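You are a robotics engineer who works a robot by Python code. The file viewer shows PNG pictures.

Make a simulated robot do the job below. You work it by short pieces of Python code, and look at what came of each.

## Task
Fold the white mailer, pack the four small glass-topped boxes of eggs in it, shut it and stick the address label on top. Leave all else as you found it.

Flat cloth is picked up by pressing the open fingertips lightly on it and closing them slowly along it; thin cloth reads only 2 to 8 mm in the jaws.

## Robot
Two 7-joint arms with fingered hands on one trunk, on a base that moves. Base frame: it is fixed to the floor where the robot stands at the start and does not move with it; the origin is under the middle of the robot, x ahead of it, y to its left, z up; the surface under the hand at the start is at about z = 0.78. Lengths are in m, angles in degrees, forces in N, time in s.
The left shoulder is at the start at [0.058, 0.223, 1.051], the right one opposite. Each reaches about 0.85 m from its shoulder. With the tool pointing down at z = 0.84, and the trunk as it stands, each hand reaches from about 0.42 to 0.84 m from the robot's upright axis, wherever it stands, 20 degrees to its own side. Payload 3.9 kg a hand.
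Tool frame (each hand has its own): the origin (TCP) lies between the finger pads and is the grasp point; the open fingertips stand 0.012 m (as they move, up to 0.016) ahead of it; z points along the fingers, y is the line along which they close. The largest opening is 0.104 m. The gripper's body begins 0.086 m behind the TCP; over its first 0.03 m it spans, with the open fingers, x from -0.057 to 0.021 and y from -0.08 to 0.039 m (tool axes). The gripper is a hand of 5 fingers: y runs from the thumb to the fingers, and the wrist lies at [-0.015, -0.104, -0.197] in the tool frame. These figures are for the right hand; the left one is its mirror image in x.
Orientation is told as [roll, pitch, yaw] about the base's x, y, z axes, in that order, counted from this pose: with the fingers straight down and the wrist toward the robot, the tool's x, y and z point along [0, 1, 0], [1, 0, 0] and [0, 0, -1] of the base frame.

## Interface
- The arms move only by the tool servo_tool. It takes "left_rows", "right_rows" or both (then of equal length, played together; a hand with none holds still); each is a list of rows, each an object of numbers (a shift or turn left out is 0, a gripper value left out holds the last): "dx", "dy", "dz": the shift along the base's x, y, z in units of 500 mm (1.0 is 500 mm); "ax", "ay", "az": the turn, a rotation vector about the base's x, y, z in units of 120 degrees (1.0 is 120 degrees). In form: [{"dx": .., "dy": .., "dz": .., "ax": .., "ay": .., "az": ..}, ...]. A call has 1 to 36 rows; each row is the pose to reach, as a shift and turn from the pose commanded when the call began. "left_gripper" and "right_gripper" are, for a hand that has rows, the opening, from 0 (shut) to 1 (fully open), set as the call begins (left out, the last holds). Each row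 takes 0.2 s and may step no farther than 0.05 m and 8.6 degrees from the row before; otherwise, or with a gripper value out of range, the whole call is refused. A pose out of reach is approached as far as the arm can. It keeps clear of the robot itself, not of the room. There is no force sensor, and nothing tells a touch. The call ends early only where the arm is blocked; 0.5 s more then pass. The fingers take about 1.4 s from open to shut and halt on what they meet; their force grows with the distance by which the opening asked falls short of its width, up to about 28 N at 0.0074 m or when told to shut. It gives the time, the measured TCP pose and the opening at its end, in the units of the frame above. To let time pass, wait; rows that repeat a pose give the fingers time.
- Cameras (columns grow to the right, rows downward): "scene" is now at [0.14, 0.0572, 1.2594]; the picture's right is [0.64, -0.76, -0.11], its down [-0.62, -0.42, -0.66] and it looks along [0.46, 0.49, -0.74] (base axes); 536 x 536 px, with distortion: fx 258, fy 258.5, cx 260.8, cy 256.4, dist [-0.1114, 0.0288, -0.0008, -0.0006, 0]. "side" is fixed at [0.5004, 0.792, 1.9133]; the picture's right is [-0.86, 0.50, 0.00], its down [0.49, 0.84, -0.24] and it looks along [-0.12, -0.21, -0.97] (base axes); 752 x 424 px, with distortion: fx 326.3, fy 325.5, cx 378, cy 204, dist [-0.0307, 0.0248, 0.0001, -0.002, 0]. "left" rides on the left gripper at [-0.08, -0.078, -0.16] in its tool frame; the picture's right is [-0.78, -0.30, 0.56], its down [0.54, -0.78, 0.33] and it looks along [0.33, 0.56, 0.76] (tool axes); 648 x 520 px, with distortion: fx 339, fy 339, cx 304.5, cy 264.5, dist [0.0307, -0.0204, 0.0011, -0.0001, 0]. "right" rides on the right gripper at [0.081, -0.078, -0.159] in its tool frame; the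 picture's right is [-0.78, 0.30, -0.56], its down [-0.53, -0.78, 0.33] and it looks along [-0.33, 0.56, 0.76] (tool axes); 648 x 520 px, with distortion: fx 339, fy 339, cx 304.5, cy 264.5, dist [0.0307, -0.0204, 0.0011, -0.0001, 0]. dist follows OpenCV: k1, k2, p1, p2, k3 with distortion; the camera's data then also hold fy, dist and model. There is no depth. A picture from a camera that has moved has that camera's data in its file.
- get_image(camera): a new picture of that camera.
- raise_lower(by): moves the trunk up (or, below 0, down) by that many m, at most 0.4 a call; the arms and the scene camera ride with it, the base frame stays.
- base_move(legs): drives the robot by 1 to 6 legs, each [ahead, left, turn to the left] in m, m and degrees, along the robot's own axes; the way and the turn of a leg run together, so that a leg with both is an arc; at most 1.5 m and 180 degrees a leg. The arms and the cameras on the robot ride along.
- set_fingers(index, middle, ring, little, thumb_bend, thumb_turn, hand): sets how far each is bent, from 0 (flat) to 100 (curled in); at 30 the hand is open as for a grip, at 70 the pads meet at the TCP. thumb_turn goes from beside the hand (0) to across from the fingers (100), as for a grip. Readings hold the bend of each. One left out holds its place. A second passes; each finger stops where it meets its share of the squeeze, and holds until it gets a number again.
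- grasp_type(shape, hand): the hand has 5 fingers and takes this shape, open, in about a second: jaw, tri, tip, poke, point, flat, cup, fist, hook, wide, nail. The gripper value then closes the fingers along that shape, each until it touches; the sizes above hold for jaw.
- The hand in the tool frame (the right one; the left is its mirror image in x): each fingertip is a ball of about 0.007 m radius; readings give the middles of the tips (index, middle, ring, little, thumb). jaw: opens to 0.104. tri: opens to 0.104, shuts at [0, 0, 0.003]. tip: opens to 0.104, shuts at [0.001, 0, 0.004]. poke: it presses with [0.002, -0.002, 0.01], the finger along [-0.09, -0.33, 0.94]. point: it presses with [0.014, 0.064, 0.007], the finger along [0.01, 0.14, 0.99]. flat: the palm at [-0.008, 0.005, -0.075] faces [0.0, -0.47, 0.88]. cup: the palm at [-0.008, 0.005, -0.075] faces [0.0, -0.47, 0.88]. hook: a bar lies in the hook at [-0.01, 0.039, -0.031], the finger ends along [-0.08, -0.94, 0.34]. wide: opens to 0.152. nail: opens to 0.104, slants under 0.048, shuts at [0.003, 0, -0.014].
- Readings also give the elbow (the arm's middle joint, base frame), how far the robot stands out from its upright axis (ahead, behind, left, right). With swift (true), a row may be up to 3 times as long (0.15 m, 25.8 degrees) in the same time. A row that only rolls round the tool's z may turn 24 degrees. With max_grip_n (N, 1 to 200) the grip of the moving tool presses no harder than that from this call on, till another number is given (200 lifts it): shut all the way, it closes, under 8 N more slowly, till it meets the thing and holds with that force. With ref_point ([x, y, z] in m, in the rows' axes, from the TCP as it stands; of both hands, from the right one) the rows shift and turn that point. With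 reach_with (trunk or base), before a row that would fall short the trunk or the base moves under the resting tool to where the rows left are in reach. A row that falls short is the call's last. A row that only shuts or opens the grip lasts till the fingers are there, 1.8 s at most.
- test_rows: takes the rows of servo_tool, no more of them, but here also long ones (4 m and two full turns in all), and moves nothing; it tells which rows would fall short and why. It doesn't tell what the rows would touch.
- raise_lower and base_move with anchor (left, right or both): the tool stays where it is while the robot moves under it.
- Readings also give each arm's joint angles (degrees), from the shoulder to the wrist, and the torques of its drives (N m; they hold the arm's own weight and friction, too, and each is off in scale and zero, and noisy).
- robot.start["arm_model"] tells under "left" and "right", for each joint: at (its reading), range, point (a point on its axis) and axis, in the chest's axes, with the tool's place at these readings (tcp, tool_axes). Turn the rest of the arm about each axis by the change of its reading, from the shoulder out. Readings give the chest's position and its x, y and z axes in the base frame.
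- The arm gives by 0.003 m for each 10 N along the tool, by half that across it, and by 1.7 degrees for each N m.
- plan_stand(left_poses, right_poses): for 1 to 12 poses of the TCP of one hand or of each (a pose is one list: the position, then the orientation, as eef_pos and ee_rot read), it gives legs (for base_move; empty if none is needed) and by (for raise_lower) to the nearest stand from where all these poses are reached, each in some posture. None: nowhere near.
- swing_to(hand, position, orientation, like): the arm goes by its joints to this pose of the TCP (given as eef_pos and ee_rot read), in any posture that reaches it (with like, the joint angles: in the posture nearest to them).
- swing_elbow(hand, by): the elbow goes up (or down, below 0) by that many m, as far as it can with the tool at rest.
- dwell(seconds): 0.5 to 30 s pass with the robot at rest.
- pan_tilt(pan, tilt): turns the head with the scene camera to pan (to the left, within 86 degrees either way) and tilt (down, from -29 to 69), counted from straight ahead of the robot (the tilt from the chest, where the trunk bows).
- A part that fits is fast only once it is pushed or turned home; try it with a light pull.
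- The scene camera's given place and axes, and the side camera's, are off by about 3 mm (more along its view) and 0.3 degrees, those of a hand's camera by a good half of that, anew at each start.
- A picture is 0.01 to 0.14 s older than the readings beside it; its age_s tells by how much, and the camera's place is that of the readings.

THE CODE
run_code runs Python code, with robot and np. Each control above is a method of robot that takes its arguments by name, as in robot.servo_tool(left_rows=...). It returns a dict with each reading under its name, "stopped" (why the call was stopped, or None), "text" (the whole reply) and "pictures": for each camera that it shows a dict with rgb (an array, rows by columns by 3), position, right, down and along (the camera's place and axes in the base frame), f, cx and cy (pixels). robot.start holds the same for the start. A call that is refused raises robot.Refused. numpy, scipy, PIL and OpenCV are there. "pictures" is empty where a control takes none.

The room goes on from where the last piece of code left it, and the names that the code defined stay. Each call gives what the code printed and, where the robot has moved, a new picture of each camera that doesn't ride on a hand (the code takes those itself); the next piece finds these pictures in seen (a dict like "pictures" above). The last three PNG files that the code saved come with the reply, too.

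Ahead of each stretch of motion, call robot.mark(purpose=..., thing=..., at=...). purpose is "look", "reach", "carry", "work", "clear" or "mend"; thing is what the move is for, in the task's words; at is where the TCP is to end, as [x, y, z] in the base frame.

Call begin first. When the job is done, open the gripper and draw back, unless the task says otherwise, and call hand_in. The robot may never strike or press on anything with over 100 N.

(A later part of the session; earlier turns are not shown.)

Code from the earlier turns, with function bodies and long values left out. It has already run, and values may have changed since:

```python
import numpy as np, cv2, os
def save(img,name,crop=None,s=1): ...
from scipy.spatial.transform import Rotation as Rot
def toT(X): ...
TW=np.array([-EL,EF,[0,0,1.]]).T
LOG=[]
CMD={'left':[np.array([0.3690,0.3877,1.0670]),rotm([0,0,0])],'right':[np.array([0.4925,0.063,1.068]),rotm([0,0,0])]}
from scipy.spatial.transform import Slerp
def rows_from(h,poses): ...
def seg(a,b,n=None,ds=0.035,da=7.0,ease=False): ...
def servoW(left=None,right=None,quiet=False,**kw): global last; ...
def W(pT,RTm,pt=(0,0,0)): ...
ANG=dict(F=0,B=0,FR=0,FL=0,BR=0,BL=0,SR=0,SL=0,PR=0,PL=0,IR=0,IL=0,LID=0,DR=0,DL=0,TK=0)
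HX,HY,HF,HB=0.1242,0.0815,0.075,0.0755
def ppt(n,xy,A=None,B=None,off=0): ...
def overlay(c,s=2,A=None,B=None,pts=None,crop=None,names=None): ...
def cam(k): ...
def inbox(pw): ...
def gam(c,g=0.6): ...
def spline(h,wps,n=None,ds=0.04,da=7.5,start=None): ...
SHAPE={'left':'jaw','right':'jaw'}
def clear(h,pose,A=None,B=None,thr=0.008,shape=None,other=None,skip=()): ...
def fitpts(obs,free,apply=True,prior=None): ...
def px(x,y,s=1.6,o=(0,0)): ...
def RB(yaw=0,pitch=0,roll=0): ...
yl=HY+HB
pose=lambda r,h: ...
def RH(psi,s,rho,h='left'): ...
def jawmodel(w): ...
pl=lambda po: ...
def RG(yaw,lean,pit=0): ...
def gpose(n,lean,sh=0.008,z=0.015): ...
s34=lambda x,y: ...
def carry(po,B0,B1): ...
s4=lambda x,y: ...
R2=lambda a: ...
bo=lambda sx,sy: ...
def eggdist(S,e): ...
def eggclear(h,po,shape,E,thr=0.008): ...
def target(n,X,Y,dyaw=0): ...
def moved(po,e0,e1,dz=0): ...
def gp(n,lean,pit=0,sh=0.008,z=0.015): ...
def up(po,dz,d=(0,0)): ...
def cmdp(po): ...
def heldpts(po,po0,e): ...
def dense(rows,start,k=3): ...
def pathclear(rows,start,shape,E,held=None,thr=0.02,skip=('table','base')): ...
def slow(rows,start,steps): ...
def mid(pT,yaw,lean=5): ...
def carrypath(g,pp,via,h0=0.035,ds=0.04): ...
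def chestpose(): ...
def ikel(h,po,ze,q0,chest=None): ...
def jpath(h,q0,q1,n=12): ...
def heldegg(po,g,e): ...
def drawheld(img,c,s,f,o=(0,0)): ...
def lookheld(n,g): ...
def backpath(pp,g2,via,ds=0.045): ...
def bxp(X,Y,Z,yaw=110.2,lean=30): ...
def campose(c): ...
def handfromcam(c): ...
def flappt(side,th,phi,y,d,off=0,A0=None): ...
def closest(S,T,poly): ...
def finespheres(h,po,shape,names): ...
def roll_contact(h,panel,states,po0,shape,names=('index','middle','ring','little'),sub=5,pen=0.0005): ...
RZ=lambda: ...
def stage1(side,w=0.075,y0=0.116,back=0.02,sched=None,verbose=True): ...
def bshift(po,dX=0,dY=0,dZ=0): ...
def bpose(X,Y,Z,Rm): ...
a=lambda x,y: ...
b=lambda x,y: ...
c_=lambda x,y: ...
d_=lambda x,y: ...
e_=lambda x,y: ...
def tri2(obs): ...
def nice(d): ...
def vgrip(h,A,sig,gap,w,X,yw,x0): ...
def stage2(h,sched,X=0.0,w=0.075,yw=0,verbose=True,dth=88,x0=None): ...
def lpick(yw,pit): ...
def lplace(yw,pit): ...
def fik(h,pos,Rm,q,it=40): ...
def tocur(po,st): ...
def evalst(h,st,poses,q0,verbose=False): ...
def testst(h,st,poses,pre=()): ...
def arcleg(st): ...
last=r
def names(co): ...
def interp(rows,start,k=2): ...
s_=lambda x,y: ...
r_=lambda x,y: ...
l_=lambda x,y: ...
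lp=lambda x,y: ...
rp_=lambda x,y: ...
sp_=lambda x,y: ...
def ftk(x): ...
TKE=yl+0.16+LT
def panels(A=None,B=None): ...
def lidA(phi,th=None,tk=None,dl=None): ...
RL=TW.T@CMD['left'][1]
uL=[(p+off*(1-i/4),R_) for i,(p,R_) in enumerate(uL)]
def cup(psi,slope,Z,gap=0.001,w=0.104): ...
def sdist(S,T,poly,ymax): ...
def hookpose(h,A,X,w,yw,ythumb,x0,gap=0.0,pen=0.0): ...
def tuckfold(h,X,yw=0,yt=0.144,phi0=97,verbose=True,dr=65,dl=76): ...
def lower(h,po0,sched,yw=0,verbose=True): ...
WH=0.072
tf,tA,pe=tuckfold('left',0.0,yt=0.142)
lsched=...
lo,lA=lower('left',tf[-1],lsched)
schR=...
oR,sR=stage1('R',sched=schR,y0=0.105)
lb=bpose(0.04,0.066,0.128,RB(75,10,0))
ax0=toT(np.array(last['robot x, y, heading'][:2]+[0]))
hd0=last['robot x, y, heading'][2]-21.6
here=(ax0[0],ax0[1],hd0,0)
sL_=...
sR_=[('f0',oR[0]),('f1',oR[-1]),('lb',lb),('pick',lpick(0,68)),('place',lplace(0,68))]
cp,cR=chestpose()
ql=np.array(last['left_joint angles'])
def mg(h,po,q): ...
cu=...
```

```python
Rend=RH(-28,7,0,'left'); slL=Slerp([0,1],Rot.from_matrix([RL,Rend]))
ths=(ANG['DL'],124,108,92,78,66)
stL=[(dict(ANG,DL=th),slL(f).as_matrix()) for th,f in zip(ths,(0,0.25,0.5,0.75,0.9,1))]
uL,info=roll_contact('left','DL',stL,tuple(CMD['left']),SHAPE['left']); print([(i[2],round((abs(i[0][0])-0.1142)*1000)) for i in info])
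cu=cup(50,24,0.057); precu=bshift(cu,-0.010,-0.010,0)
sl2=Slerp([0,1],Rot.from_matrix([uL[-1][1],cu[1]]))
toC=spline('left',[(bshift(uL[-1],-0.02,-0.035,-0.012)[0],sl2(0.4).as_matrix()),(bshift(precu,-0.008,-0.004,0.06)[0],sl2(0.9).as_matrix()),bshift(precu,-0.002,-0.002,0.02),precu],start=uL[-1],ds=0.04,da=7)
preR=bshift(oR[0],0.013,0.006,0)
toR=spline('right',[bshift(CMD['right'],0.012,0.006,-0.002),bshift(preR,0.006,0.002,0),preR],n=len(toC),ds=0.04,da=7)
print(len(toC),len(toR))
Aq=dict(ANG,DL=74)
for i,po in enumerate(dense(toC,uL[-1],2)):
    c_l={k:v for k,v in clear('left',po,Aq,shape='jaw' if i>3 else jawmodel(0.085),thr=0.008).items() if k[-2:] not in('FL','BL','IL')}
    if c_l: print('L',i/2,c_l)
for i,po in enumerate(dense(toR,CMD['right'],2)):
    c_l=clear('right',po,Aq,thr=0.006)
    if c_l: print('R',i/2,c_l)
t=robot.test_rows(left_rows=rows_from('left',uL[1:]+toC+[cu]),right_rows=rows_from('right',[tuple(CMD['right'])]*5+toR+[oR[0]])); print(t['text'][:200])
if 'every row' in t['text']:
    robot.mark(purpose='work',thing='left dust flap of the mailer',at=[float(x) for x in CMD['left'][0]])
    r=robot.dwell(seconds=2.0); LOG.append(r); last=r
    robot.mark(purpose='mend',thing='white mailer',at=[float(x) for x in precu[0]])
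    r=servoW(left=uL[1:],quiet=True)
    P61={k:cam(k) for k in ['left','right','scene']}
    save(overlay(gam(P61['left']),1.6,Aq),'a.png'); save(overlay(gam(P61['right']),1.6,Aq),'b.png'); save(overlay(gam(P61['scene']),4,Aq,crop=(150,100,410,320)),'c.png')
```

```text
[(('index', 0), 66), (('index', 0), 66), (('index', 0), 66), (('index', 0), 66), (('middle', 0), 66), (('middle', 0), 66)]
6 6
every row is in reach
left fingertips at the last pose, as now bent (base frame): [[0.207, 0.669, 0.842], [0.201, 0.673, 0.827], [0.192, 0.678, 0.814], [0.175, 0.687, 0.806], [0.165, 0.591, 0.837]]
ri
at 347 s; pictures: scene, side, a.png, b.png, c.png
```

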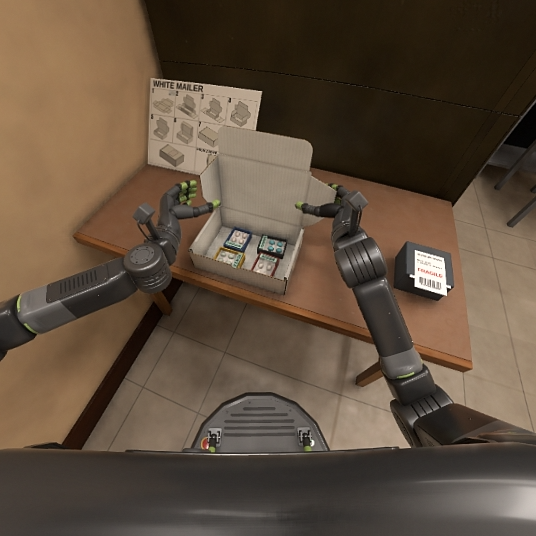

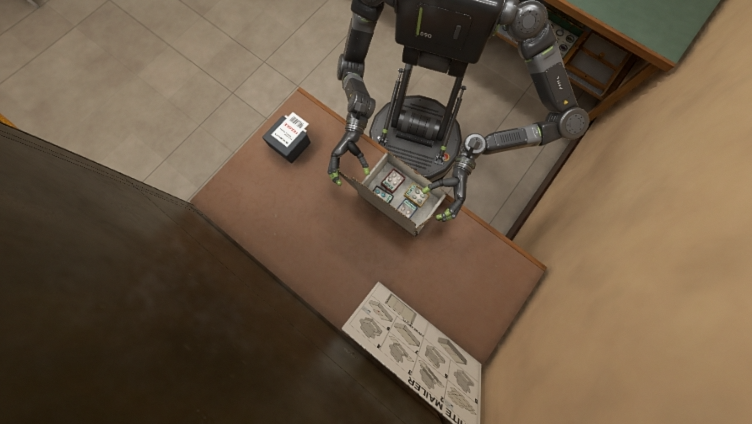

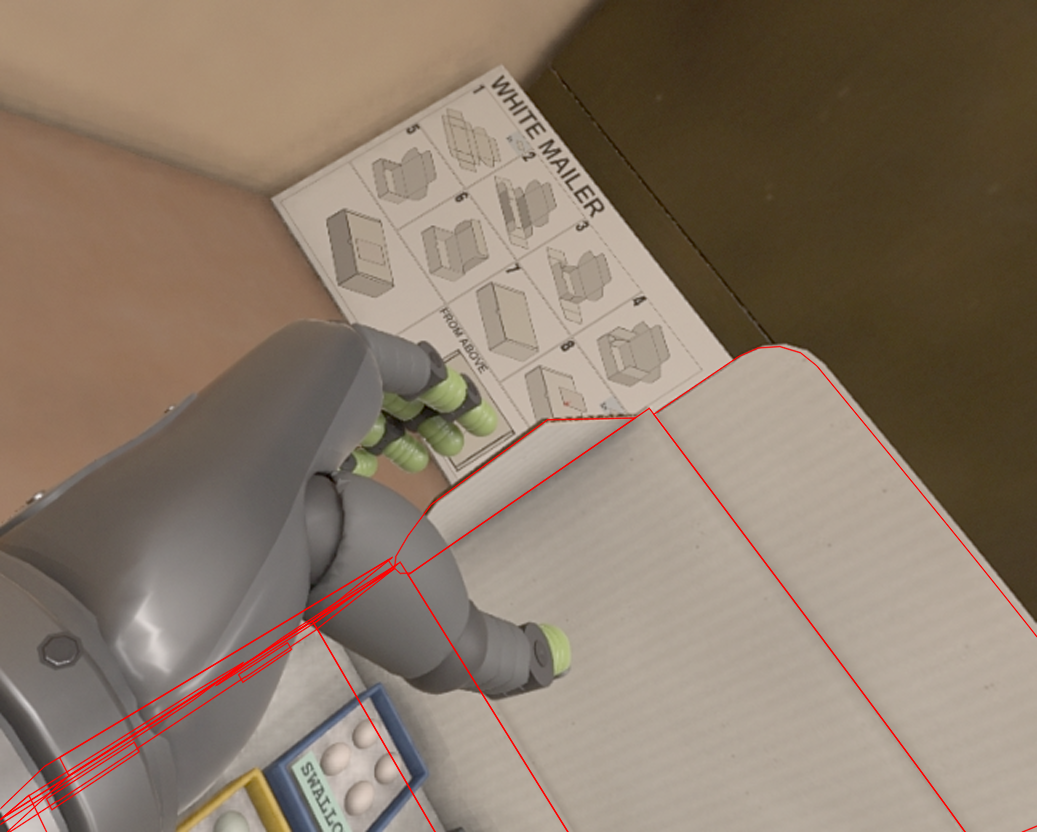

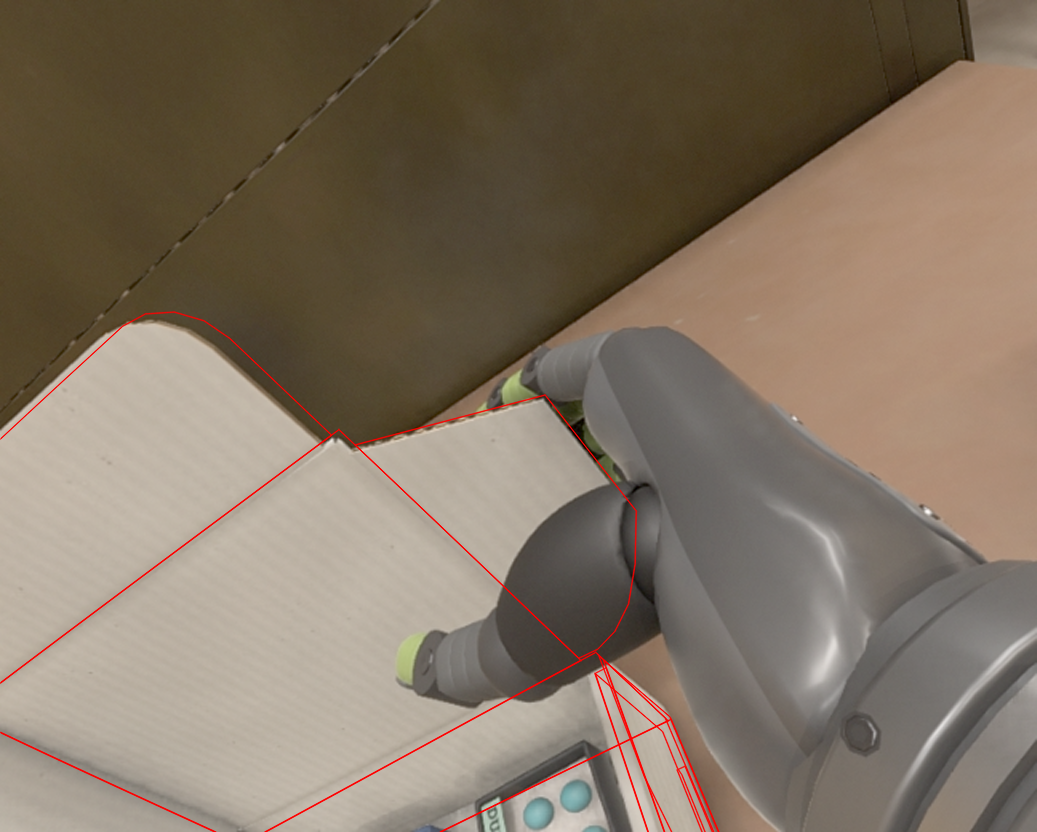

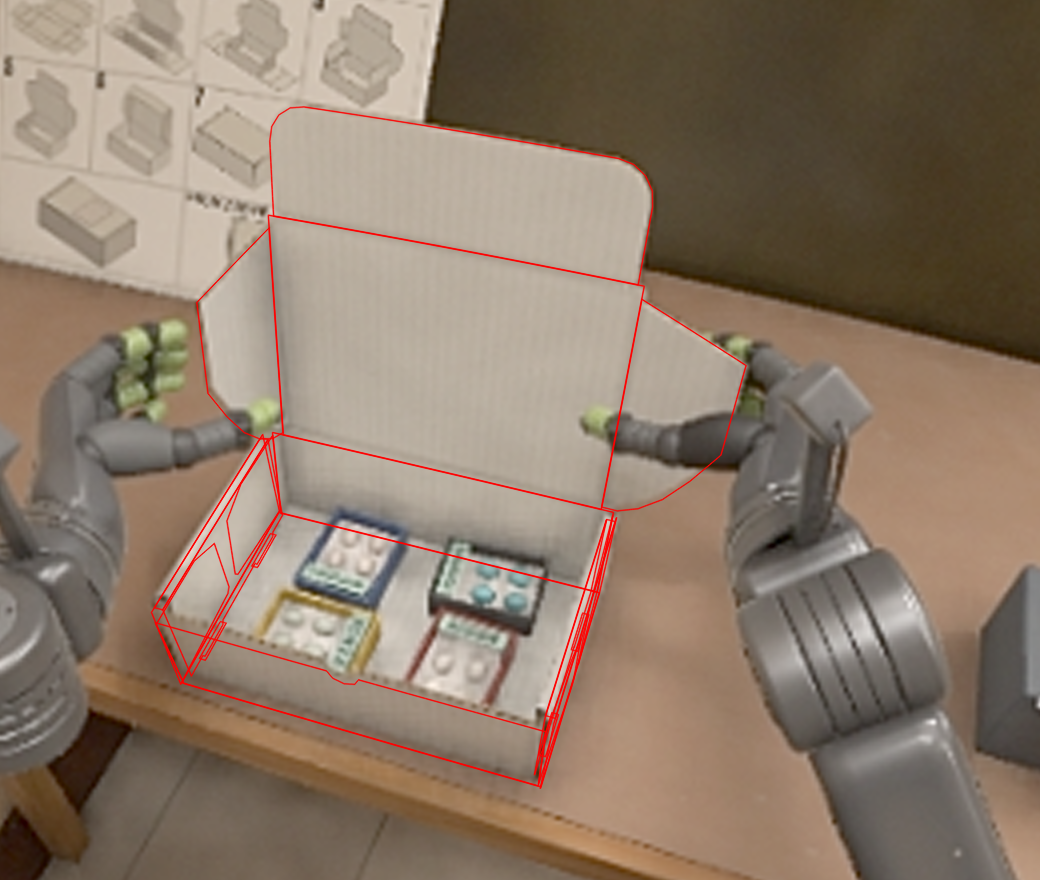

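```python
ANG['DL']=75
r=servoW(left=toC,right=toR,left_gripper=1.0); SHAPE['left']='jaw'
P62={k:cam(k) for k in ['left','right','scene']}
save(overlay(gam(P62['left']),1.6),'a.png'); save(overlay(gam(P62['right']),1.6),'b.png'); save(overlay(gam(P62['scene']),4,crop=(150,100,410,320)),'c.png')
```

```text
left err [-2.1384  0.8285 -0.6   ] rot [-0.0062 -0.1413  0.2018] w 0.0964 q [40.6, 60.4, -74.3, 109.3, 146.8, 21.5, -8.6]
right err [ 0.7612 -0.0508 -1.363 ] rot [-0.0929 -0.558   0.3003] w 0.0769 q [14.2, 7.0, -30.7, 112.7, -54.6, -66.0, 139.8]
at 350 s; pictures: scene, side, a.png, b.png, c.png
```

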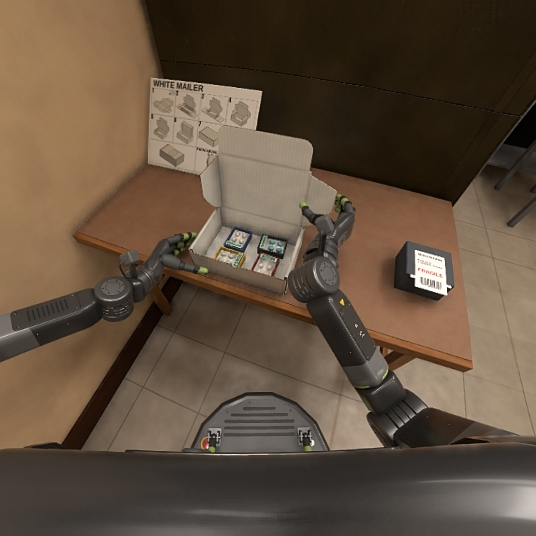

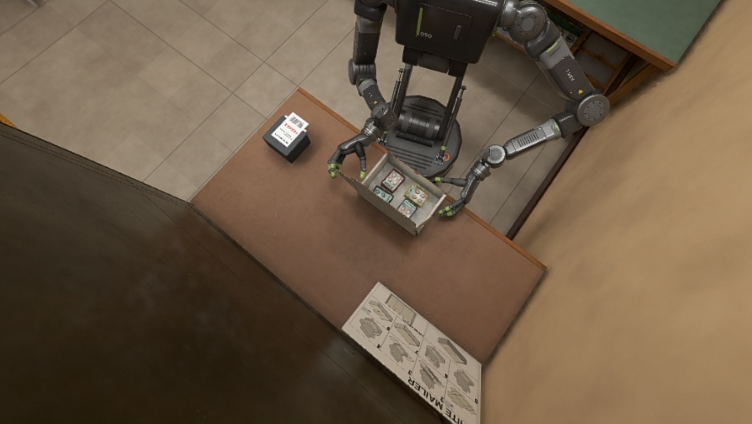

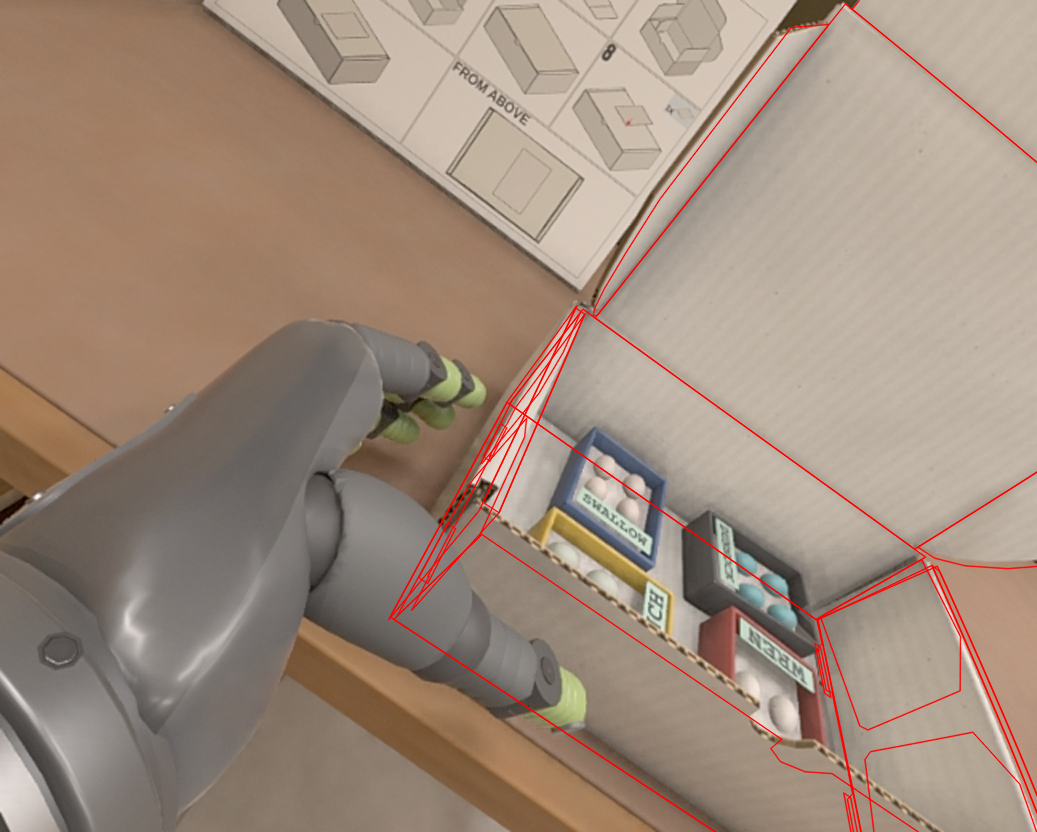

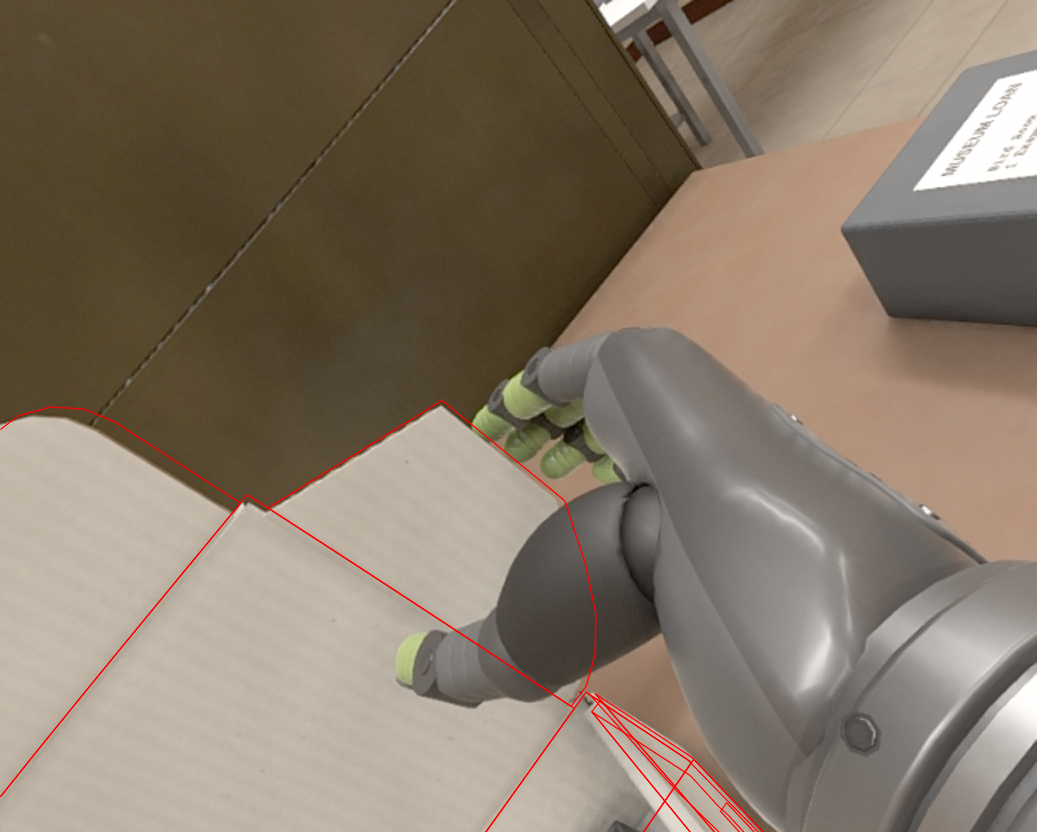

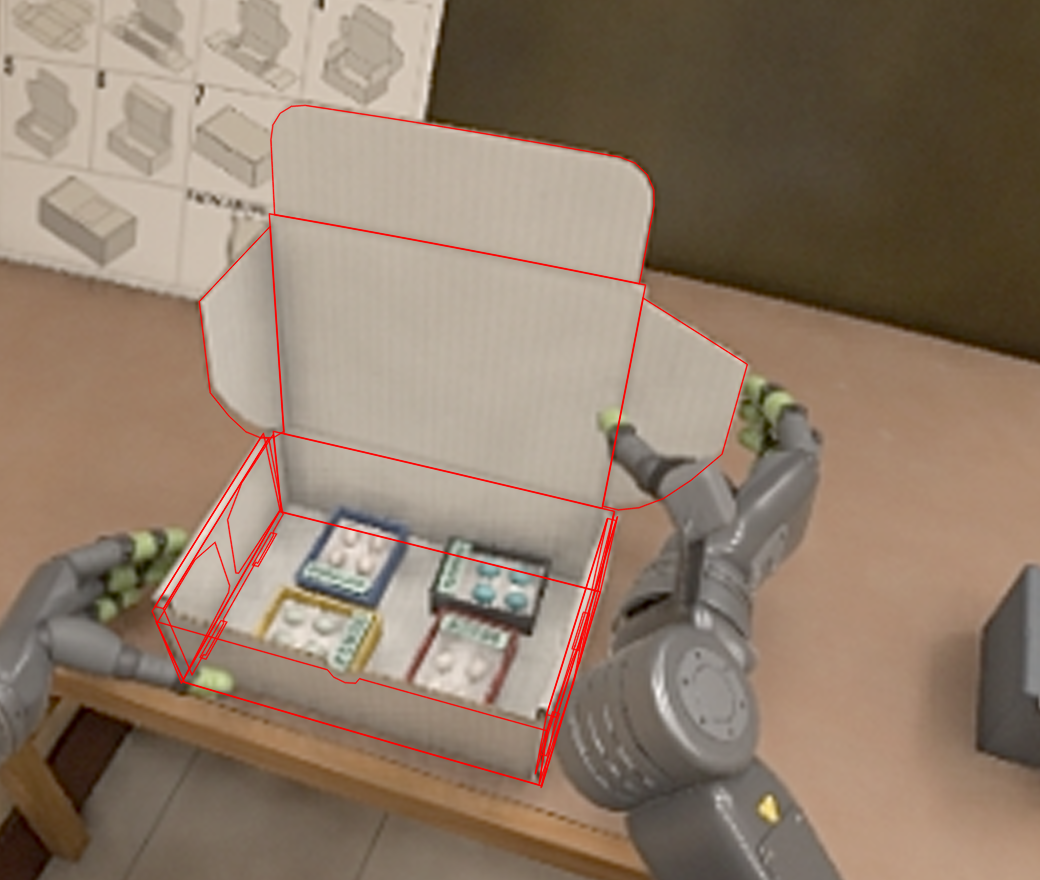

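```python
save(gam(P62['left']),'a.png',(230,160,648,520),2.6); save(gam(P62['right']),'b.png',(300,400,520,520),4.5); save(gam(P62['scene']),'c.png',(175,190,325,310),7)
```

```text
at 350 s; pictures: a.png, b.png, c.png
```

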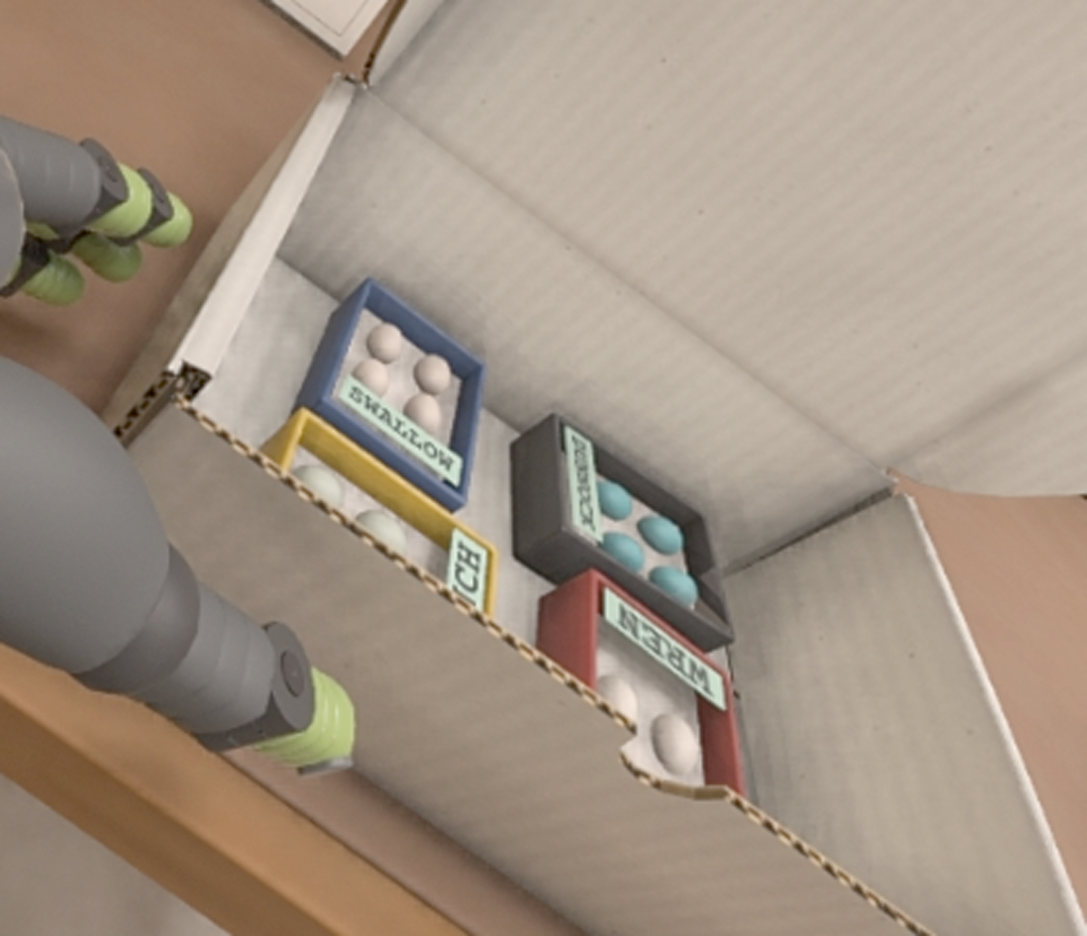

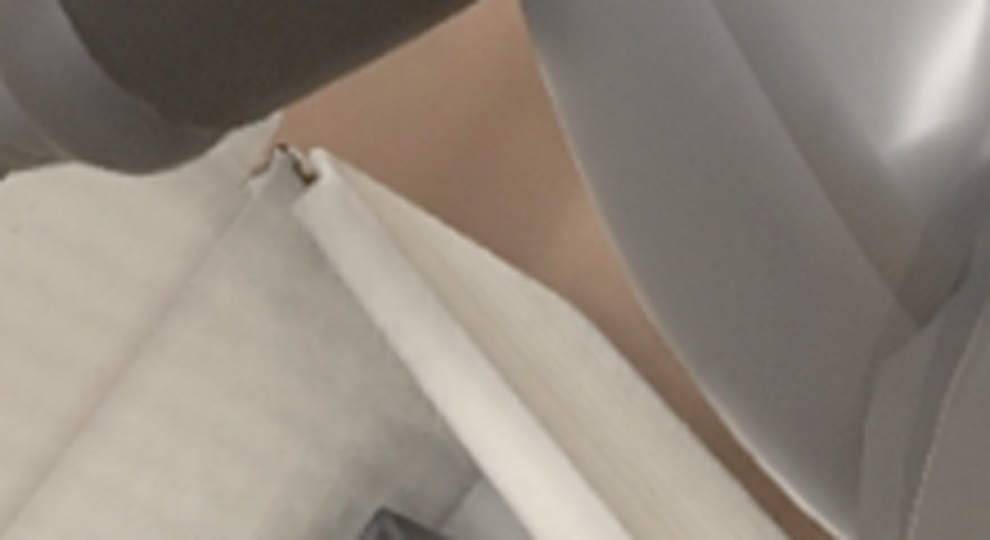

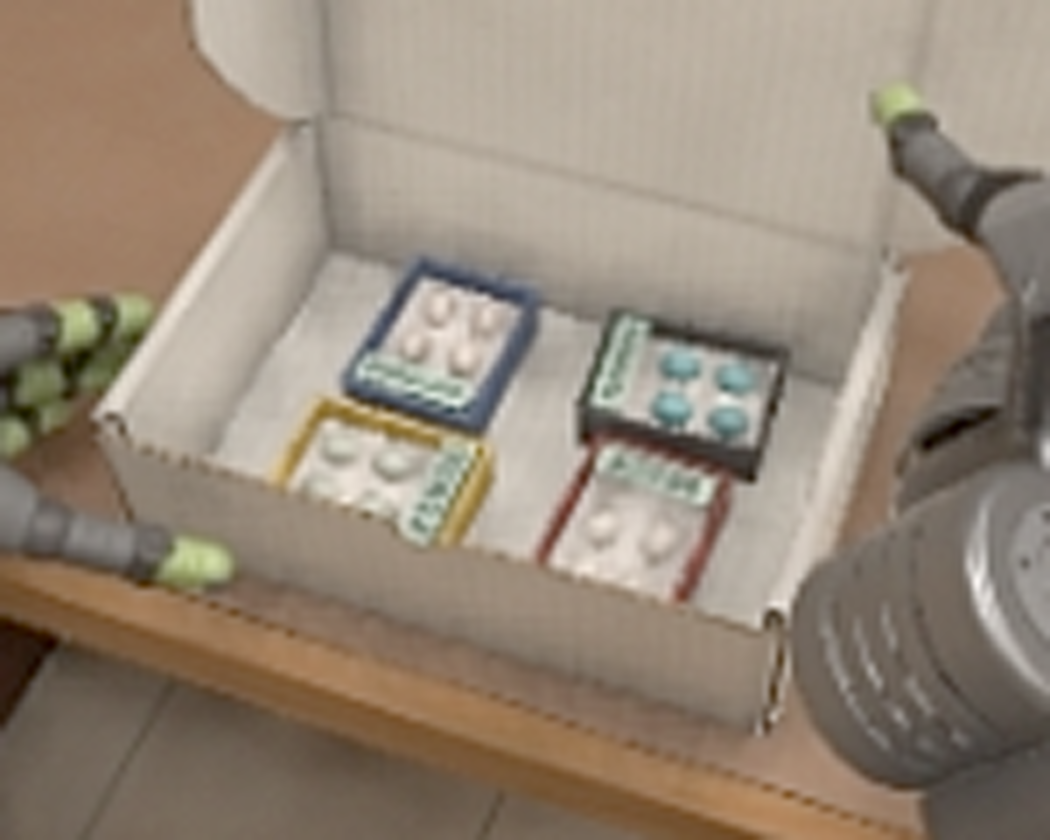

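```python
cS=P62['scene'];cR_=P62['right'];cL=P62['left']
l2=lambda x,y:px(x,y,2.6,(230,160)); r2=lambda x,y:px(x,y,4.5,(300,400)); s2_=lambda x,y:px(x,y,7,(175,190)); l_=lambda x,y:px(x,y,1.6)
obs=[(cL,l2(170,370),'SL',(-0.2017,-0.0828)),(cL,l2(338,74),'SL',(-0.2017,0.0828)),(cL,l2(180,402),'F',(-0.1225,-HY-HF)),(cL,l2(635,728),'F',(-0.0125,-HY-HF)),(cL,l2(728,794),'F',(0.0125,-HY-HF)),(cL,l2(500,882),'base',bo(-1,-1),bo(1,-1)),(cL,l2(913,497),'SR',(0.2017,0.0828)),(cL,l2(600,260),'LID',(-0.1,yl,0),(0.1,yl,0)),(cL,l2(300,272),'base',(-0.1,HY-0.001,0),(0.1,HY-0.001,0)),
(cL,l_(842,5),'LID',(-0.1142,yl+0.16,0)),(cL,l_(778,35),'DL',(-0.18,yl+0.13)),
(cR_,r2(318,150),'SR',(0.2017,0.0828)),(cR_,r2(572,303),'base',bo(1,1)),(cR_,l_(246,502),'LID',(0.1142,yl+0.16,0)),(cR_,l_(441,406),'DR',(0.18,yl+0.13,0)),
(cS,s2_(764,735),'base',bo(1,-1)),(cS,s2_(783,612),'SR',(0.2017,-0.0828)),(cS,s2_(94,415),'SL',(-0.2017,-0.0828)),(cS,s2_(908,268),'SR',(0.2017,0.0828)),(cS,px(199,301,4,(150,100)),'DL',(-0.18,yl+0.13)),(cS,px(747,365,4,(150,100)),'DR',(0.18,yl+0.13)),(cS,px(450,130,4,(150,100)),'TK',(-0.08,TKE),(0.08,TKE))]
A,B=fitpts(obs,['u','v','yaw','F','B','SL','SR','LID','DR','DL','TK'],prior=[60,60,60,5,5,2,2,60,60,60,2])
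save(overlay(gam(cL),1.6),'a.png'); save(overlay(gam(cR_),1.6),'b.png')
print(last['left_fingertips'])
for h in CMD: print(h,nice(clear(h,pose(last,h),thr=0.02)),clear(h,pose(last,h),thr=0.02).get('index-SL'))
```

```text
{'u': -0.4251, 'v': 0.4649, 'yaw': 1.1598, 'F': 86.9668, 'B': 81.4053, 'SL': 88.8348, 'SR': 89.4805, 'LID': 3.9989, 'DR': 8.5521, 'DL': 76.93, 'TK': -0.9571} res [ 1.1 -0.9  0.9 -2.5 -0.7 -0.7  0.4 -1.   3.1  0.9  0.6  2.1 -1.   1.3 -1.6  0.3 -2.8 -0.2  0.2 -2.8 -1.4  2.8  4.1 -1.9 -2.2  0.3 -0.4 -0.3  0.6  0.   1.4 -0.6  0.2 -0.7 -0.2  0.5  0.1 -0.8  0.1
  0.4]
[[-0.0062, 0.0573, 0.0027], [0.0108, 0.0592, 0.0038], [0.0276, 0.0601, 0.0002], [0.0427, 0.0565, -0.019], [-0.0001, -0.0582, 0.0016]]
left {'thumb-F': 19, 'index-PL': 18, 'little-table': 20} 10
right {'index-DR': 14, 'middle-DR': 16, 'ring-DR': 15, 'little-DR': 19} None
at 350 s; pictures: a.png, b.png
```

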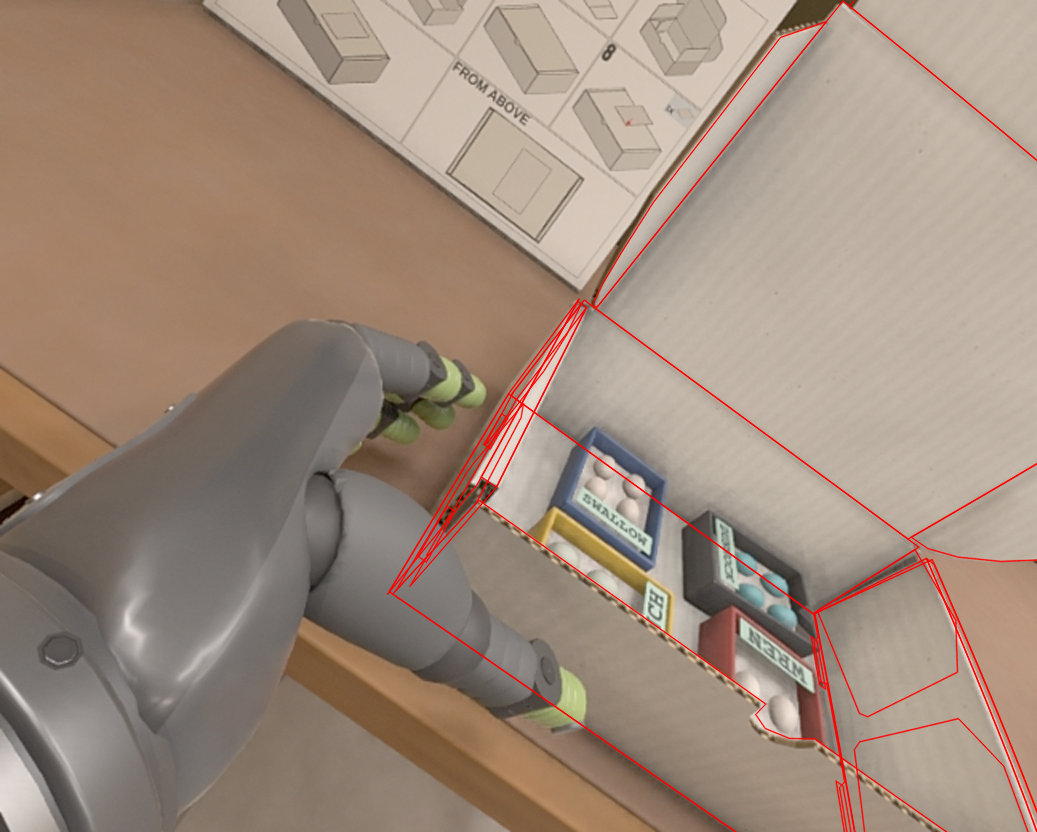

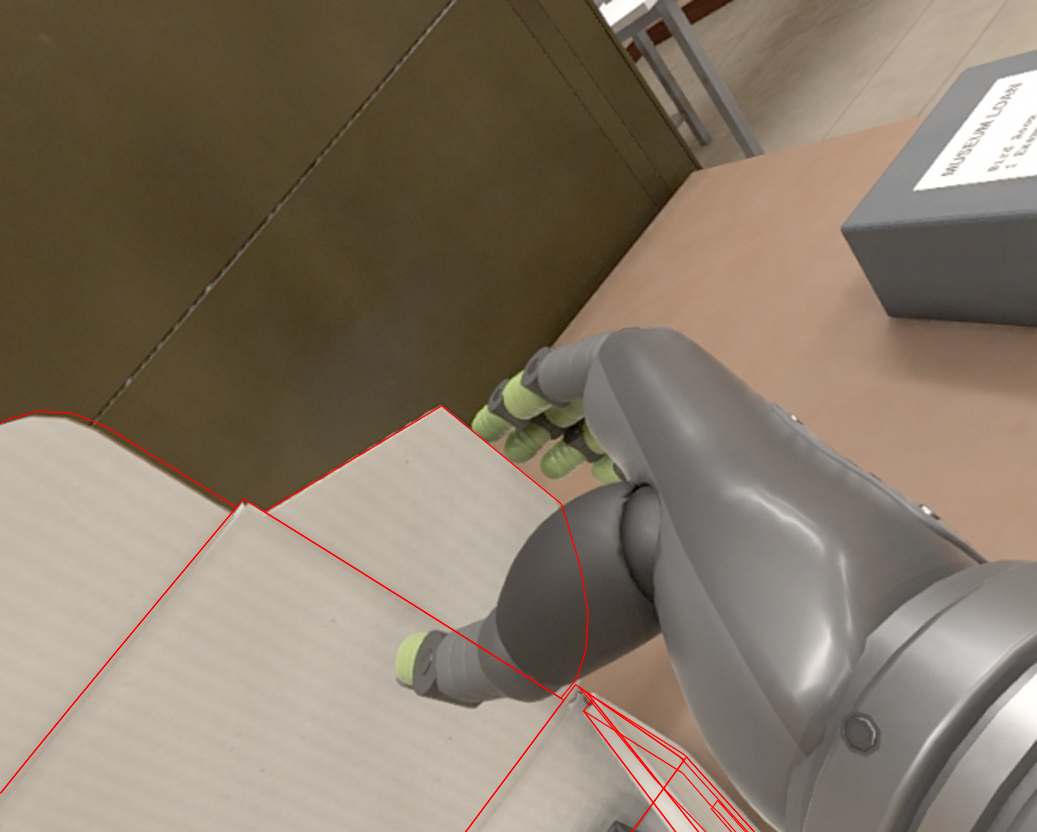

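```python
ANG['B']=84; A,B=fitpts(obs,['u','v','yaw','F','SL','SR','LID','DR','DL','TK'],prior=[60,60,60,5,2,2,60,60,60,2])
ph=180-ANG['B']-ANG['LID']; print(ph)
schR=[(0,ph,33,8),(10,ph-2,33,8),(22,ph-3,33,8),(36,ph-3,33,8),(52,ph-3,33,8),(68,ph-3,34,8),(84,ph-2,35,8),(98,ph-1,37,8),(110,ph,40,8),(118,ph,42,8)]
oR,sR=stage1('R',sched=schR,y0=0.105,back=0.022,verbose=False)
cu=cup(50,24,0.057,gap=0.0)
print(np.round(inbox(cu[0]),4),np.round(inbox(CMD['left'][0]),4),np.round(inbox(oR[0][0]),4),np.round(inbox(CMD['right'][0]),4))
fL=seg(CMD['left'],cu,n=3); fR=seg(CMD['right'],oR[0],n=3)+dense(oR[1:5],oR[0],2)
t=robot.test_rows(left_rows=rows_from('left',fL+[cu]*(len(fR)+2)),right_rows=rows_from('right',fR+oR[5:])); print(t['text'][:100])
if 'every row' in t['text']:
    robot.mark(purpose='work',thing='right dust flap of the mailer',at=[float(x) for x in oR[-1][0]])
    r=servoW(left=fL,right=fR)
    print(r['left_fingertips'],r['right_fingertips'])
    P63={k:cam(k) for k in ['left','right','scene']}; Aq=dict(sR[4][0],DL=ANG['DL'])
    save(overlay(gam(P63['left']),1.6,Aq),'a.png'); save(overlay(gam(P63['right']),1.6,Aq),'b.png'); save(overlay(gam(P63['scene']),4,Aq,crop=(150,100,410,320)),'c.png')
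```

```text
{'u': -0.425, 'v': 0.4652, 'yaw': 1.1224, 'F': 86.7638, 'SL': 88.8467, 'SR': 89.5633, 'LID': 0.977, 'DR': 7.4201, 'DL': 76.7527, 'TK': -0.8509} res [ 1.4 -1.3  1.1 -2.5 -0.7 -0.8  0.4 -1.   3.1  1.   0.9  2.  -1.1  0.5 -1.4  1.4 -3.5  1.2 -1.7 -2.9 -1.5  2.7  3.8 -2.4 -1.4  0.8 -0.8 -0.3  0.5  0.   1.3 -0.5  0.1 -0.7 -0.3 -0.   0.3 -0.7  0.3
  0.1]
95.02298759868833
[-0.1005 -0.0503  0.057 ] [-0.1074 -0.0714  0.057 ] [0.1383 0.0808 0.1717] [0.154  0.0841 0.1721]
every row is in reach
left fingertips at the last pose, as now bent (base frame): [[0.222, 0.689, 0.
left err [-2.9229 -0.5241 -0.1   ] rot [-0.0175 -0.2823  0.678 ] w 0.0932 q [44.1, 57.5, -76.2, 106.2, 149.7, 20.5, -10.5]
right err [-0.494  -1.6895 -0.0841] rot [ 0.1674 -0.249  -0.4224] w 0.0758 q [13.5, 2.6, -41.1, 113.2, -64.2, -75.7, 142.8]
[[-0.0067, 0.0588, 0.0023], [0.0108, 0.0592, 0.0038], [0.0276, 0.0601, 0.0002], [0.0427, 0.0565, -0.019], [0.0004, -0.0586, 0.0008]] [[0.005, 0.0435, 0.0034], [-0.0112, 0.0452, 0.004], [-0.0283, 0.0451, -0.0001], [-0.0419, 0.0465, -0.0132], [0.0002, -0.045, 0.0026]]
at 356 s; pictures: scene, side, a.png, b.png, c.png
```

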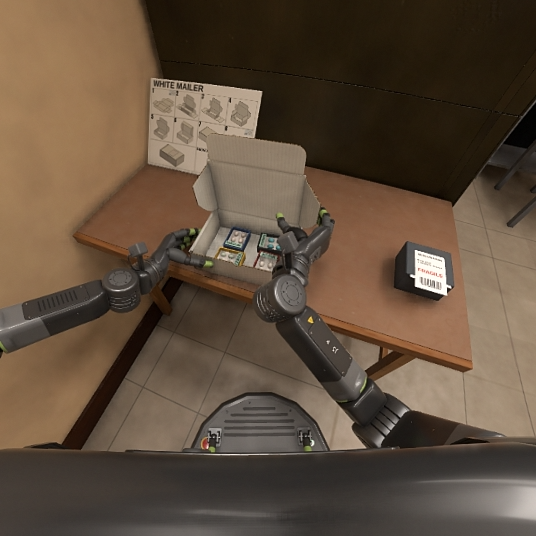

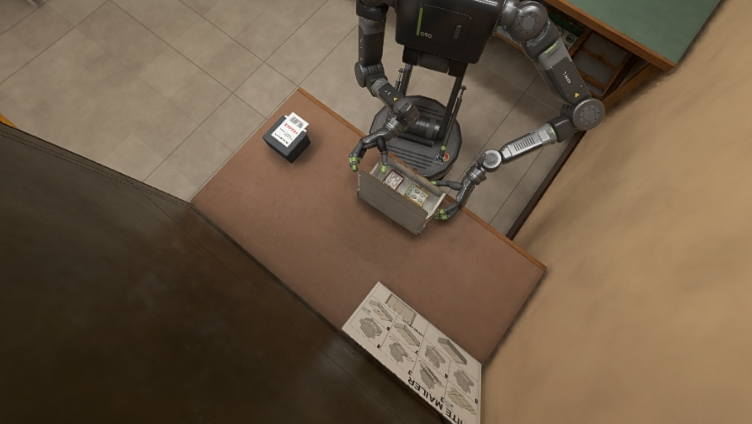

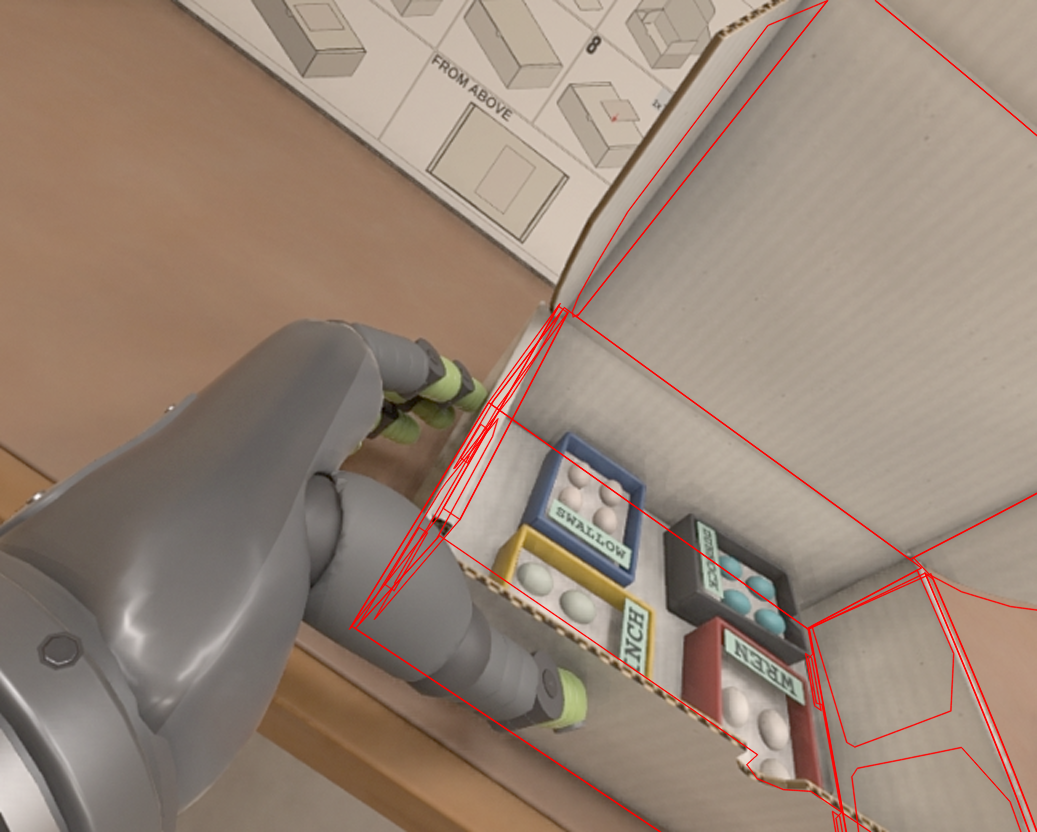

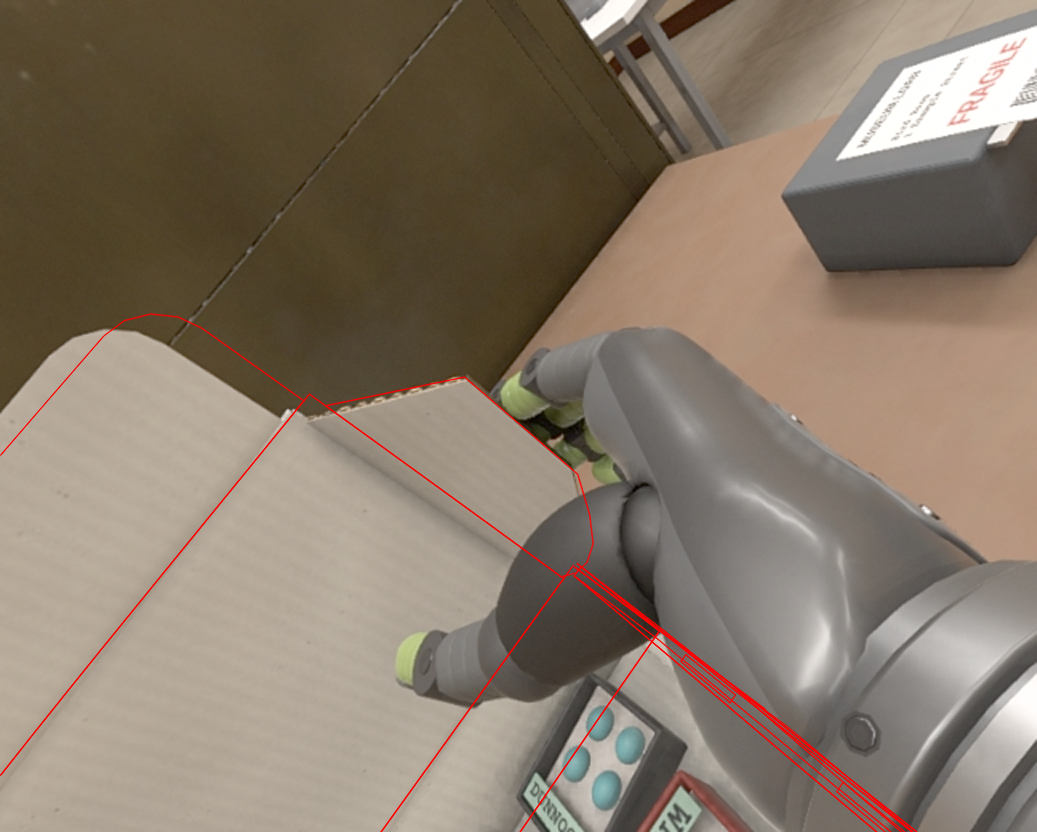

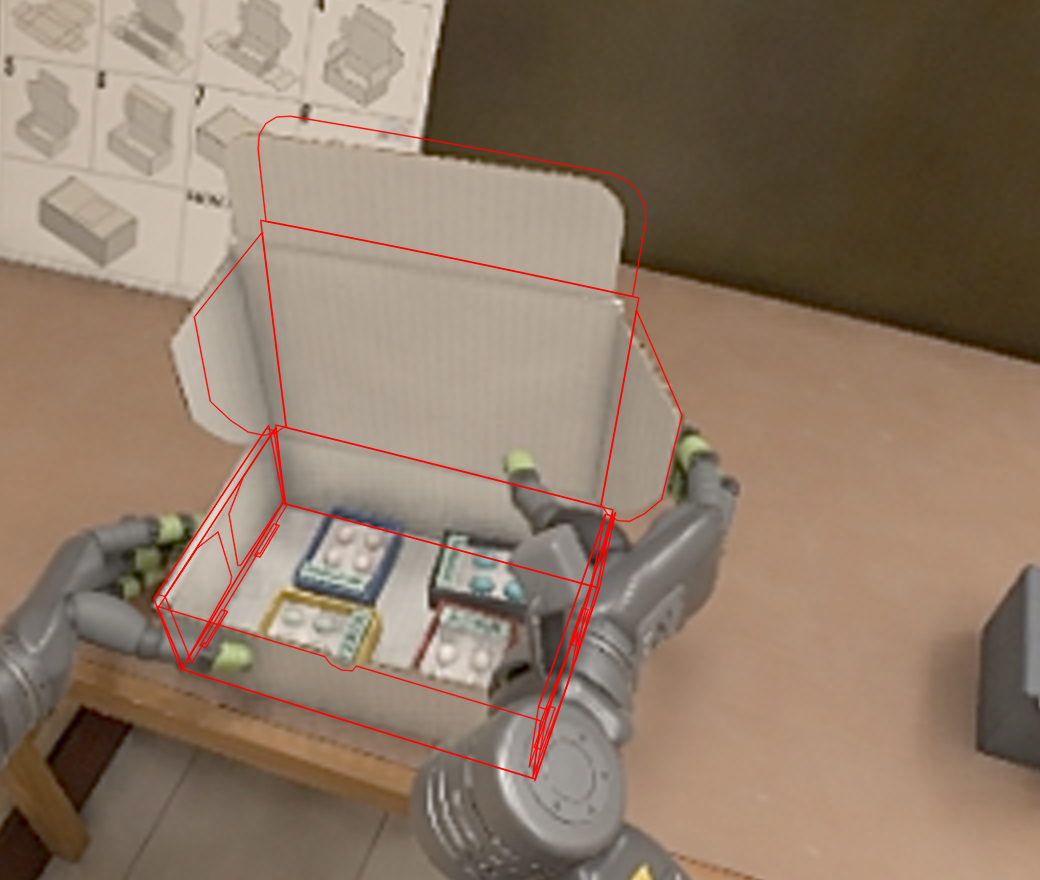

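```python
cS=P63['scene'];cR_=P63['right'];cL=P63['left']
save(gam(cL),'a.png',(230,160,648,520),2.6); save(gam(cS),'b.png',(180,120,340,310),5.6)
```

```text
at 356 s; pictures: a.png, b.png
```

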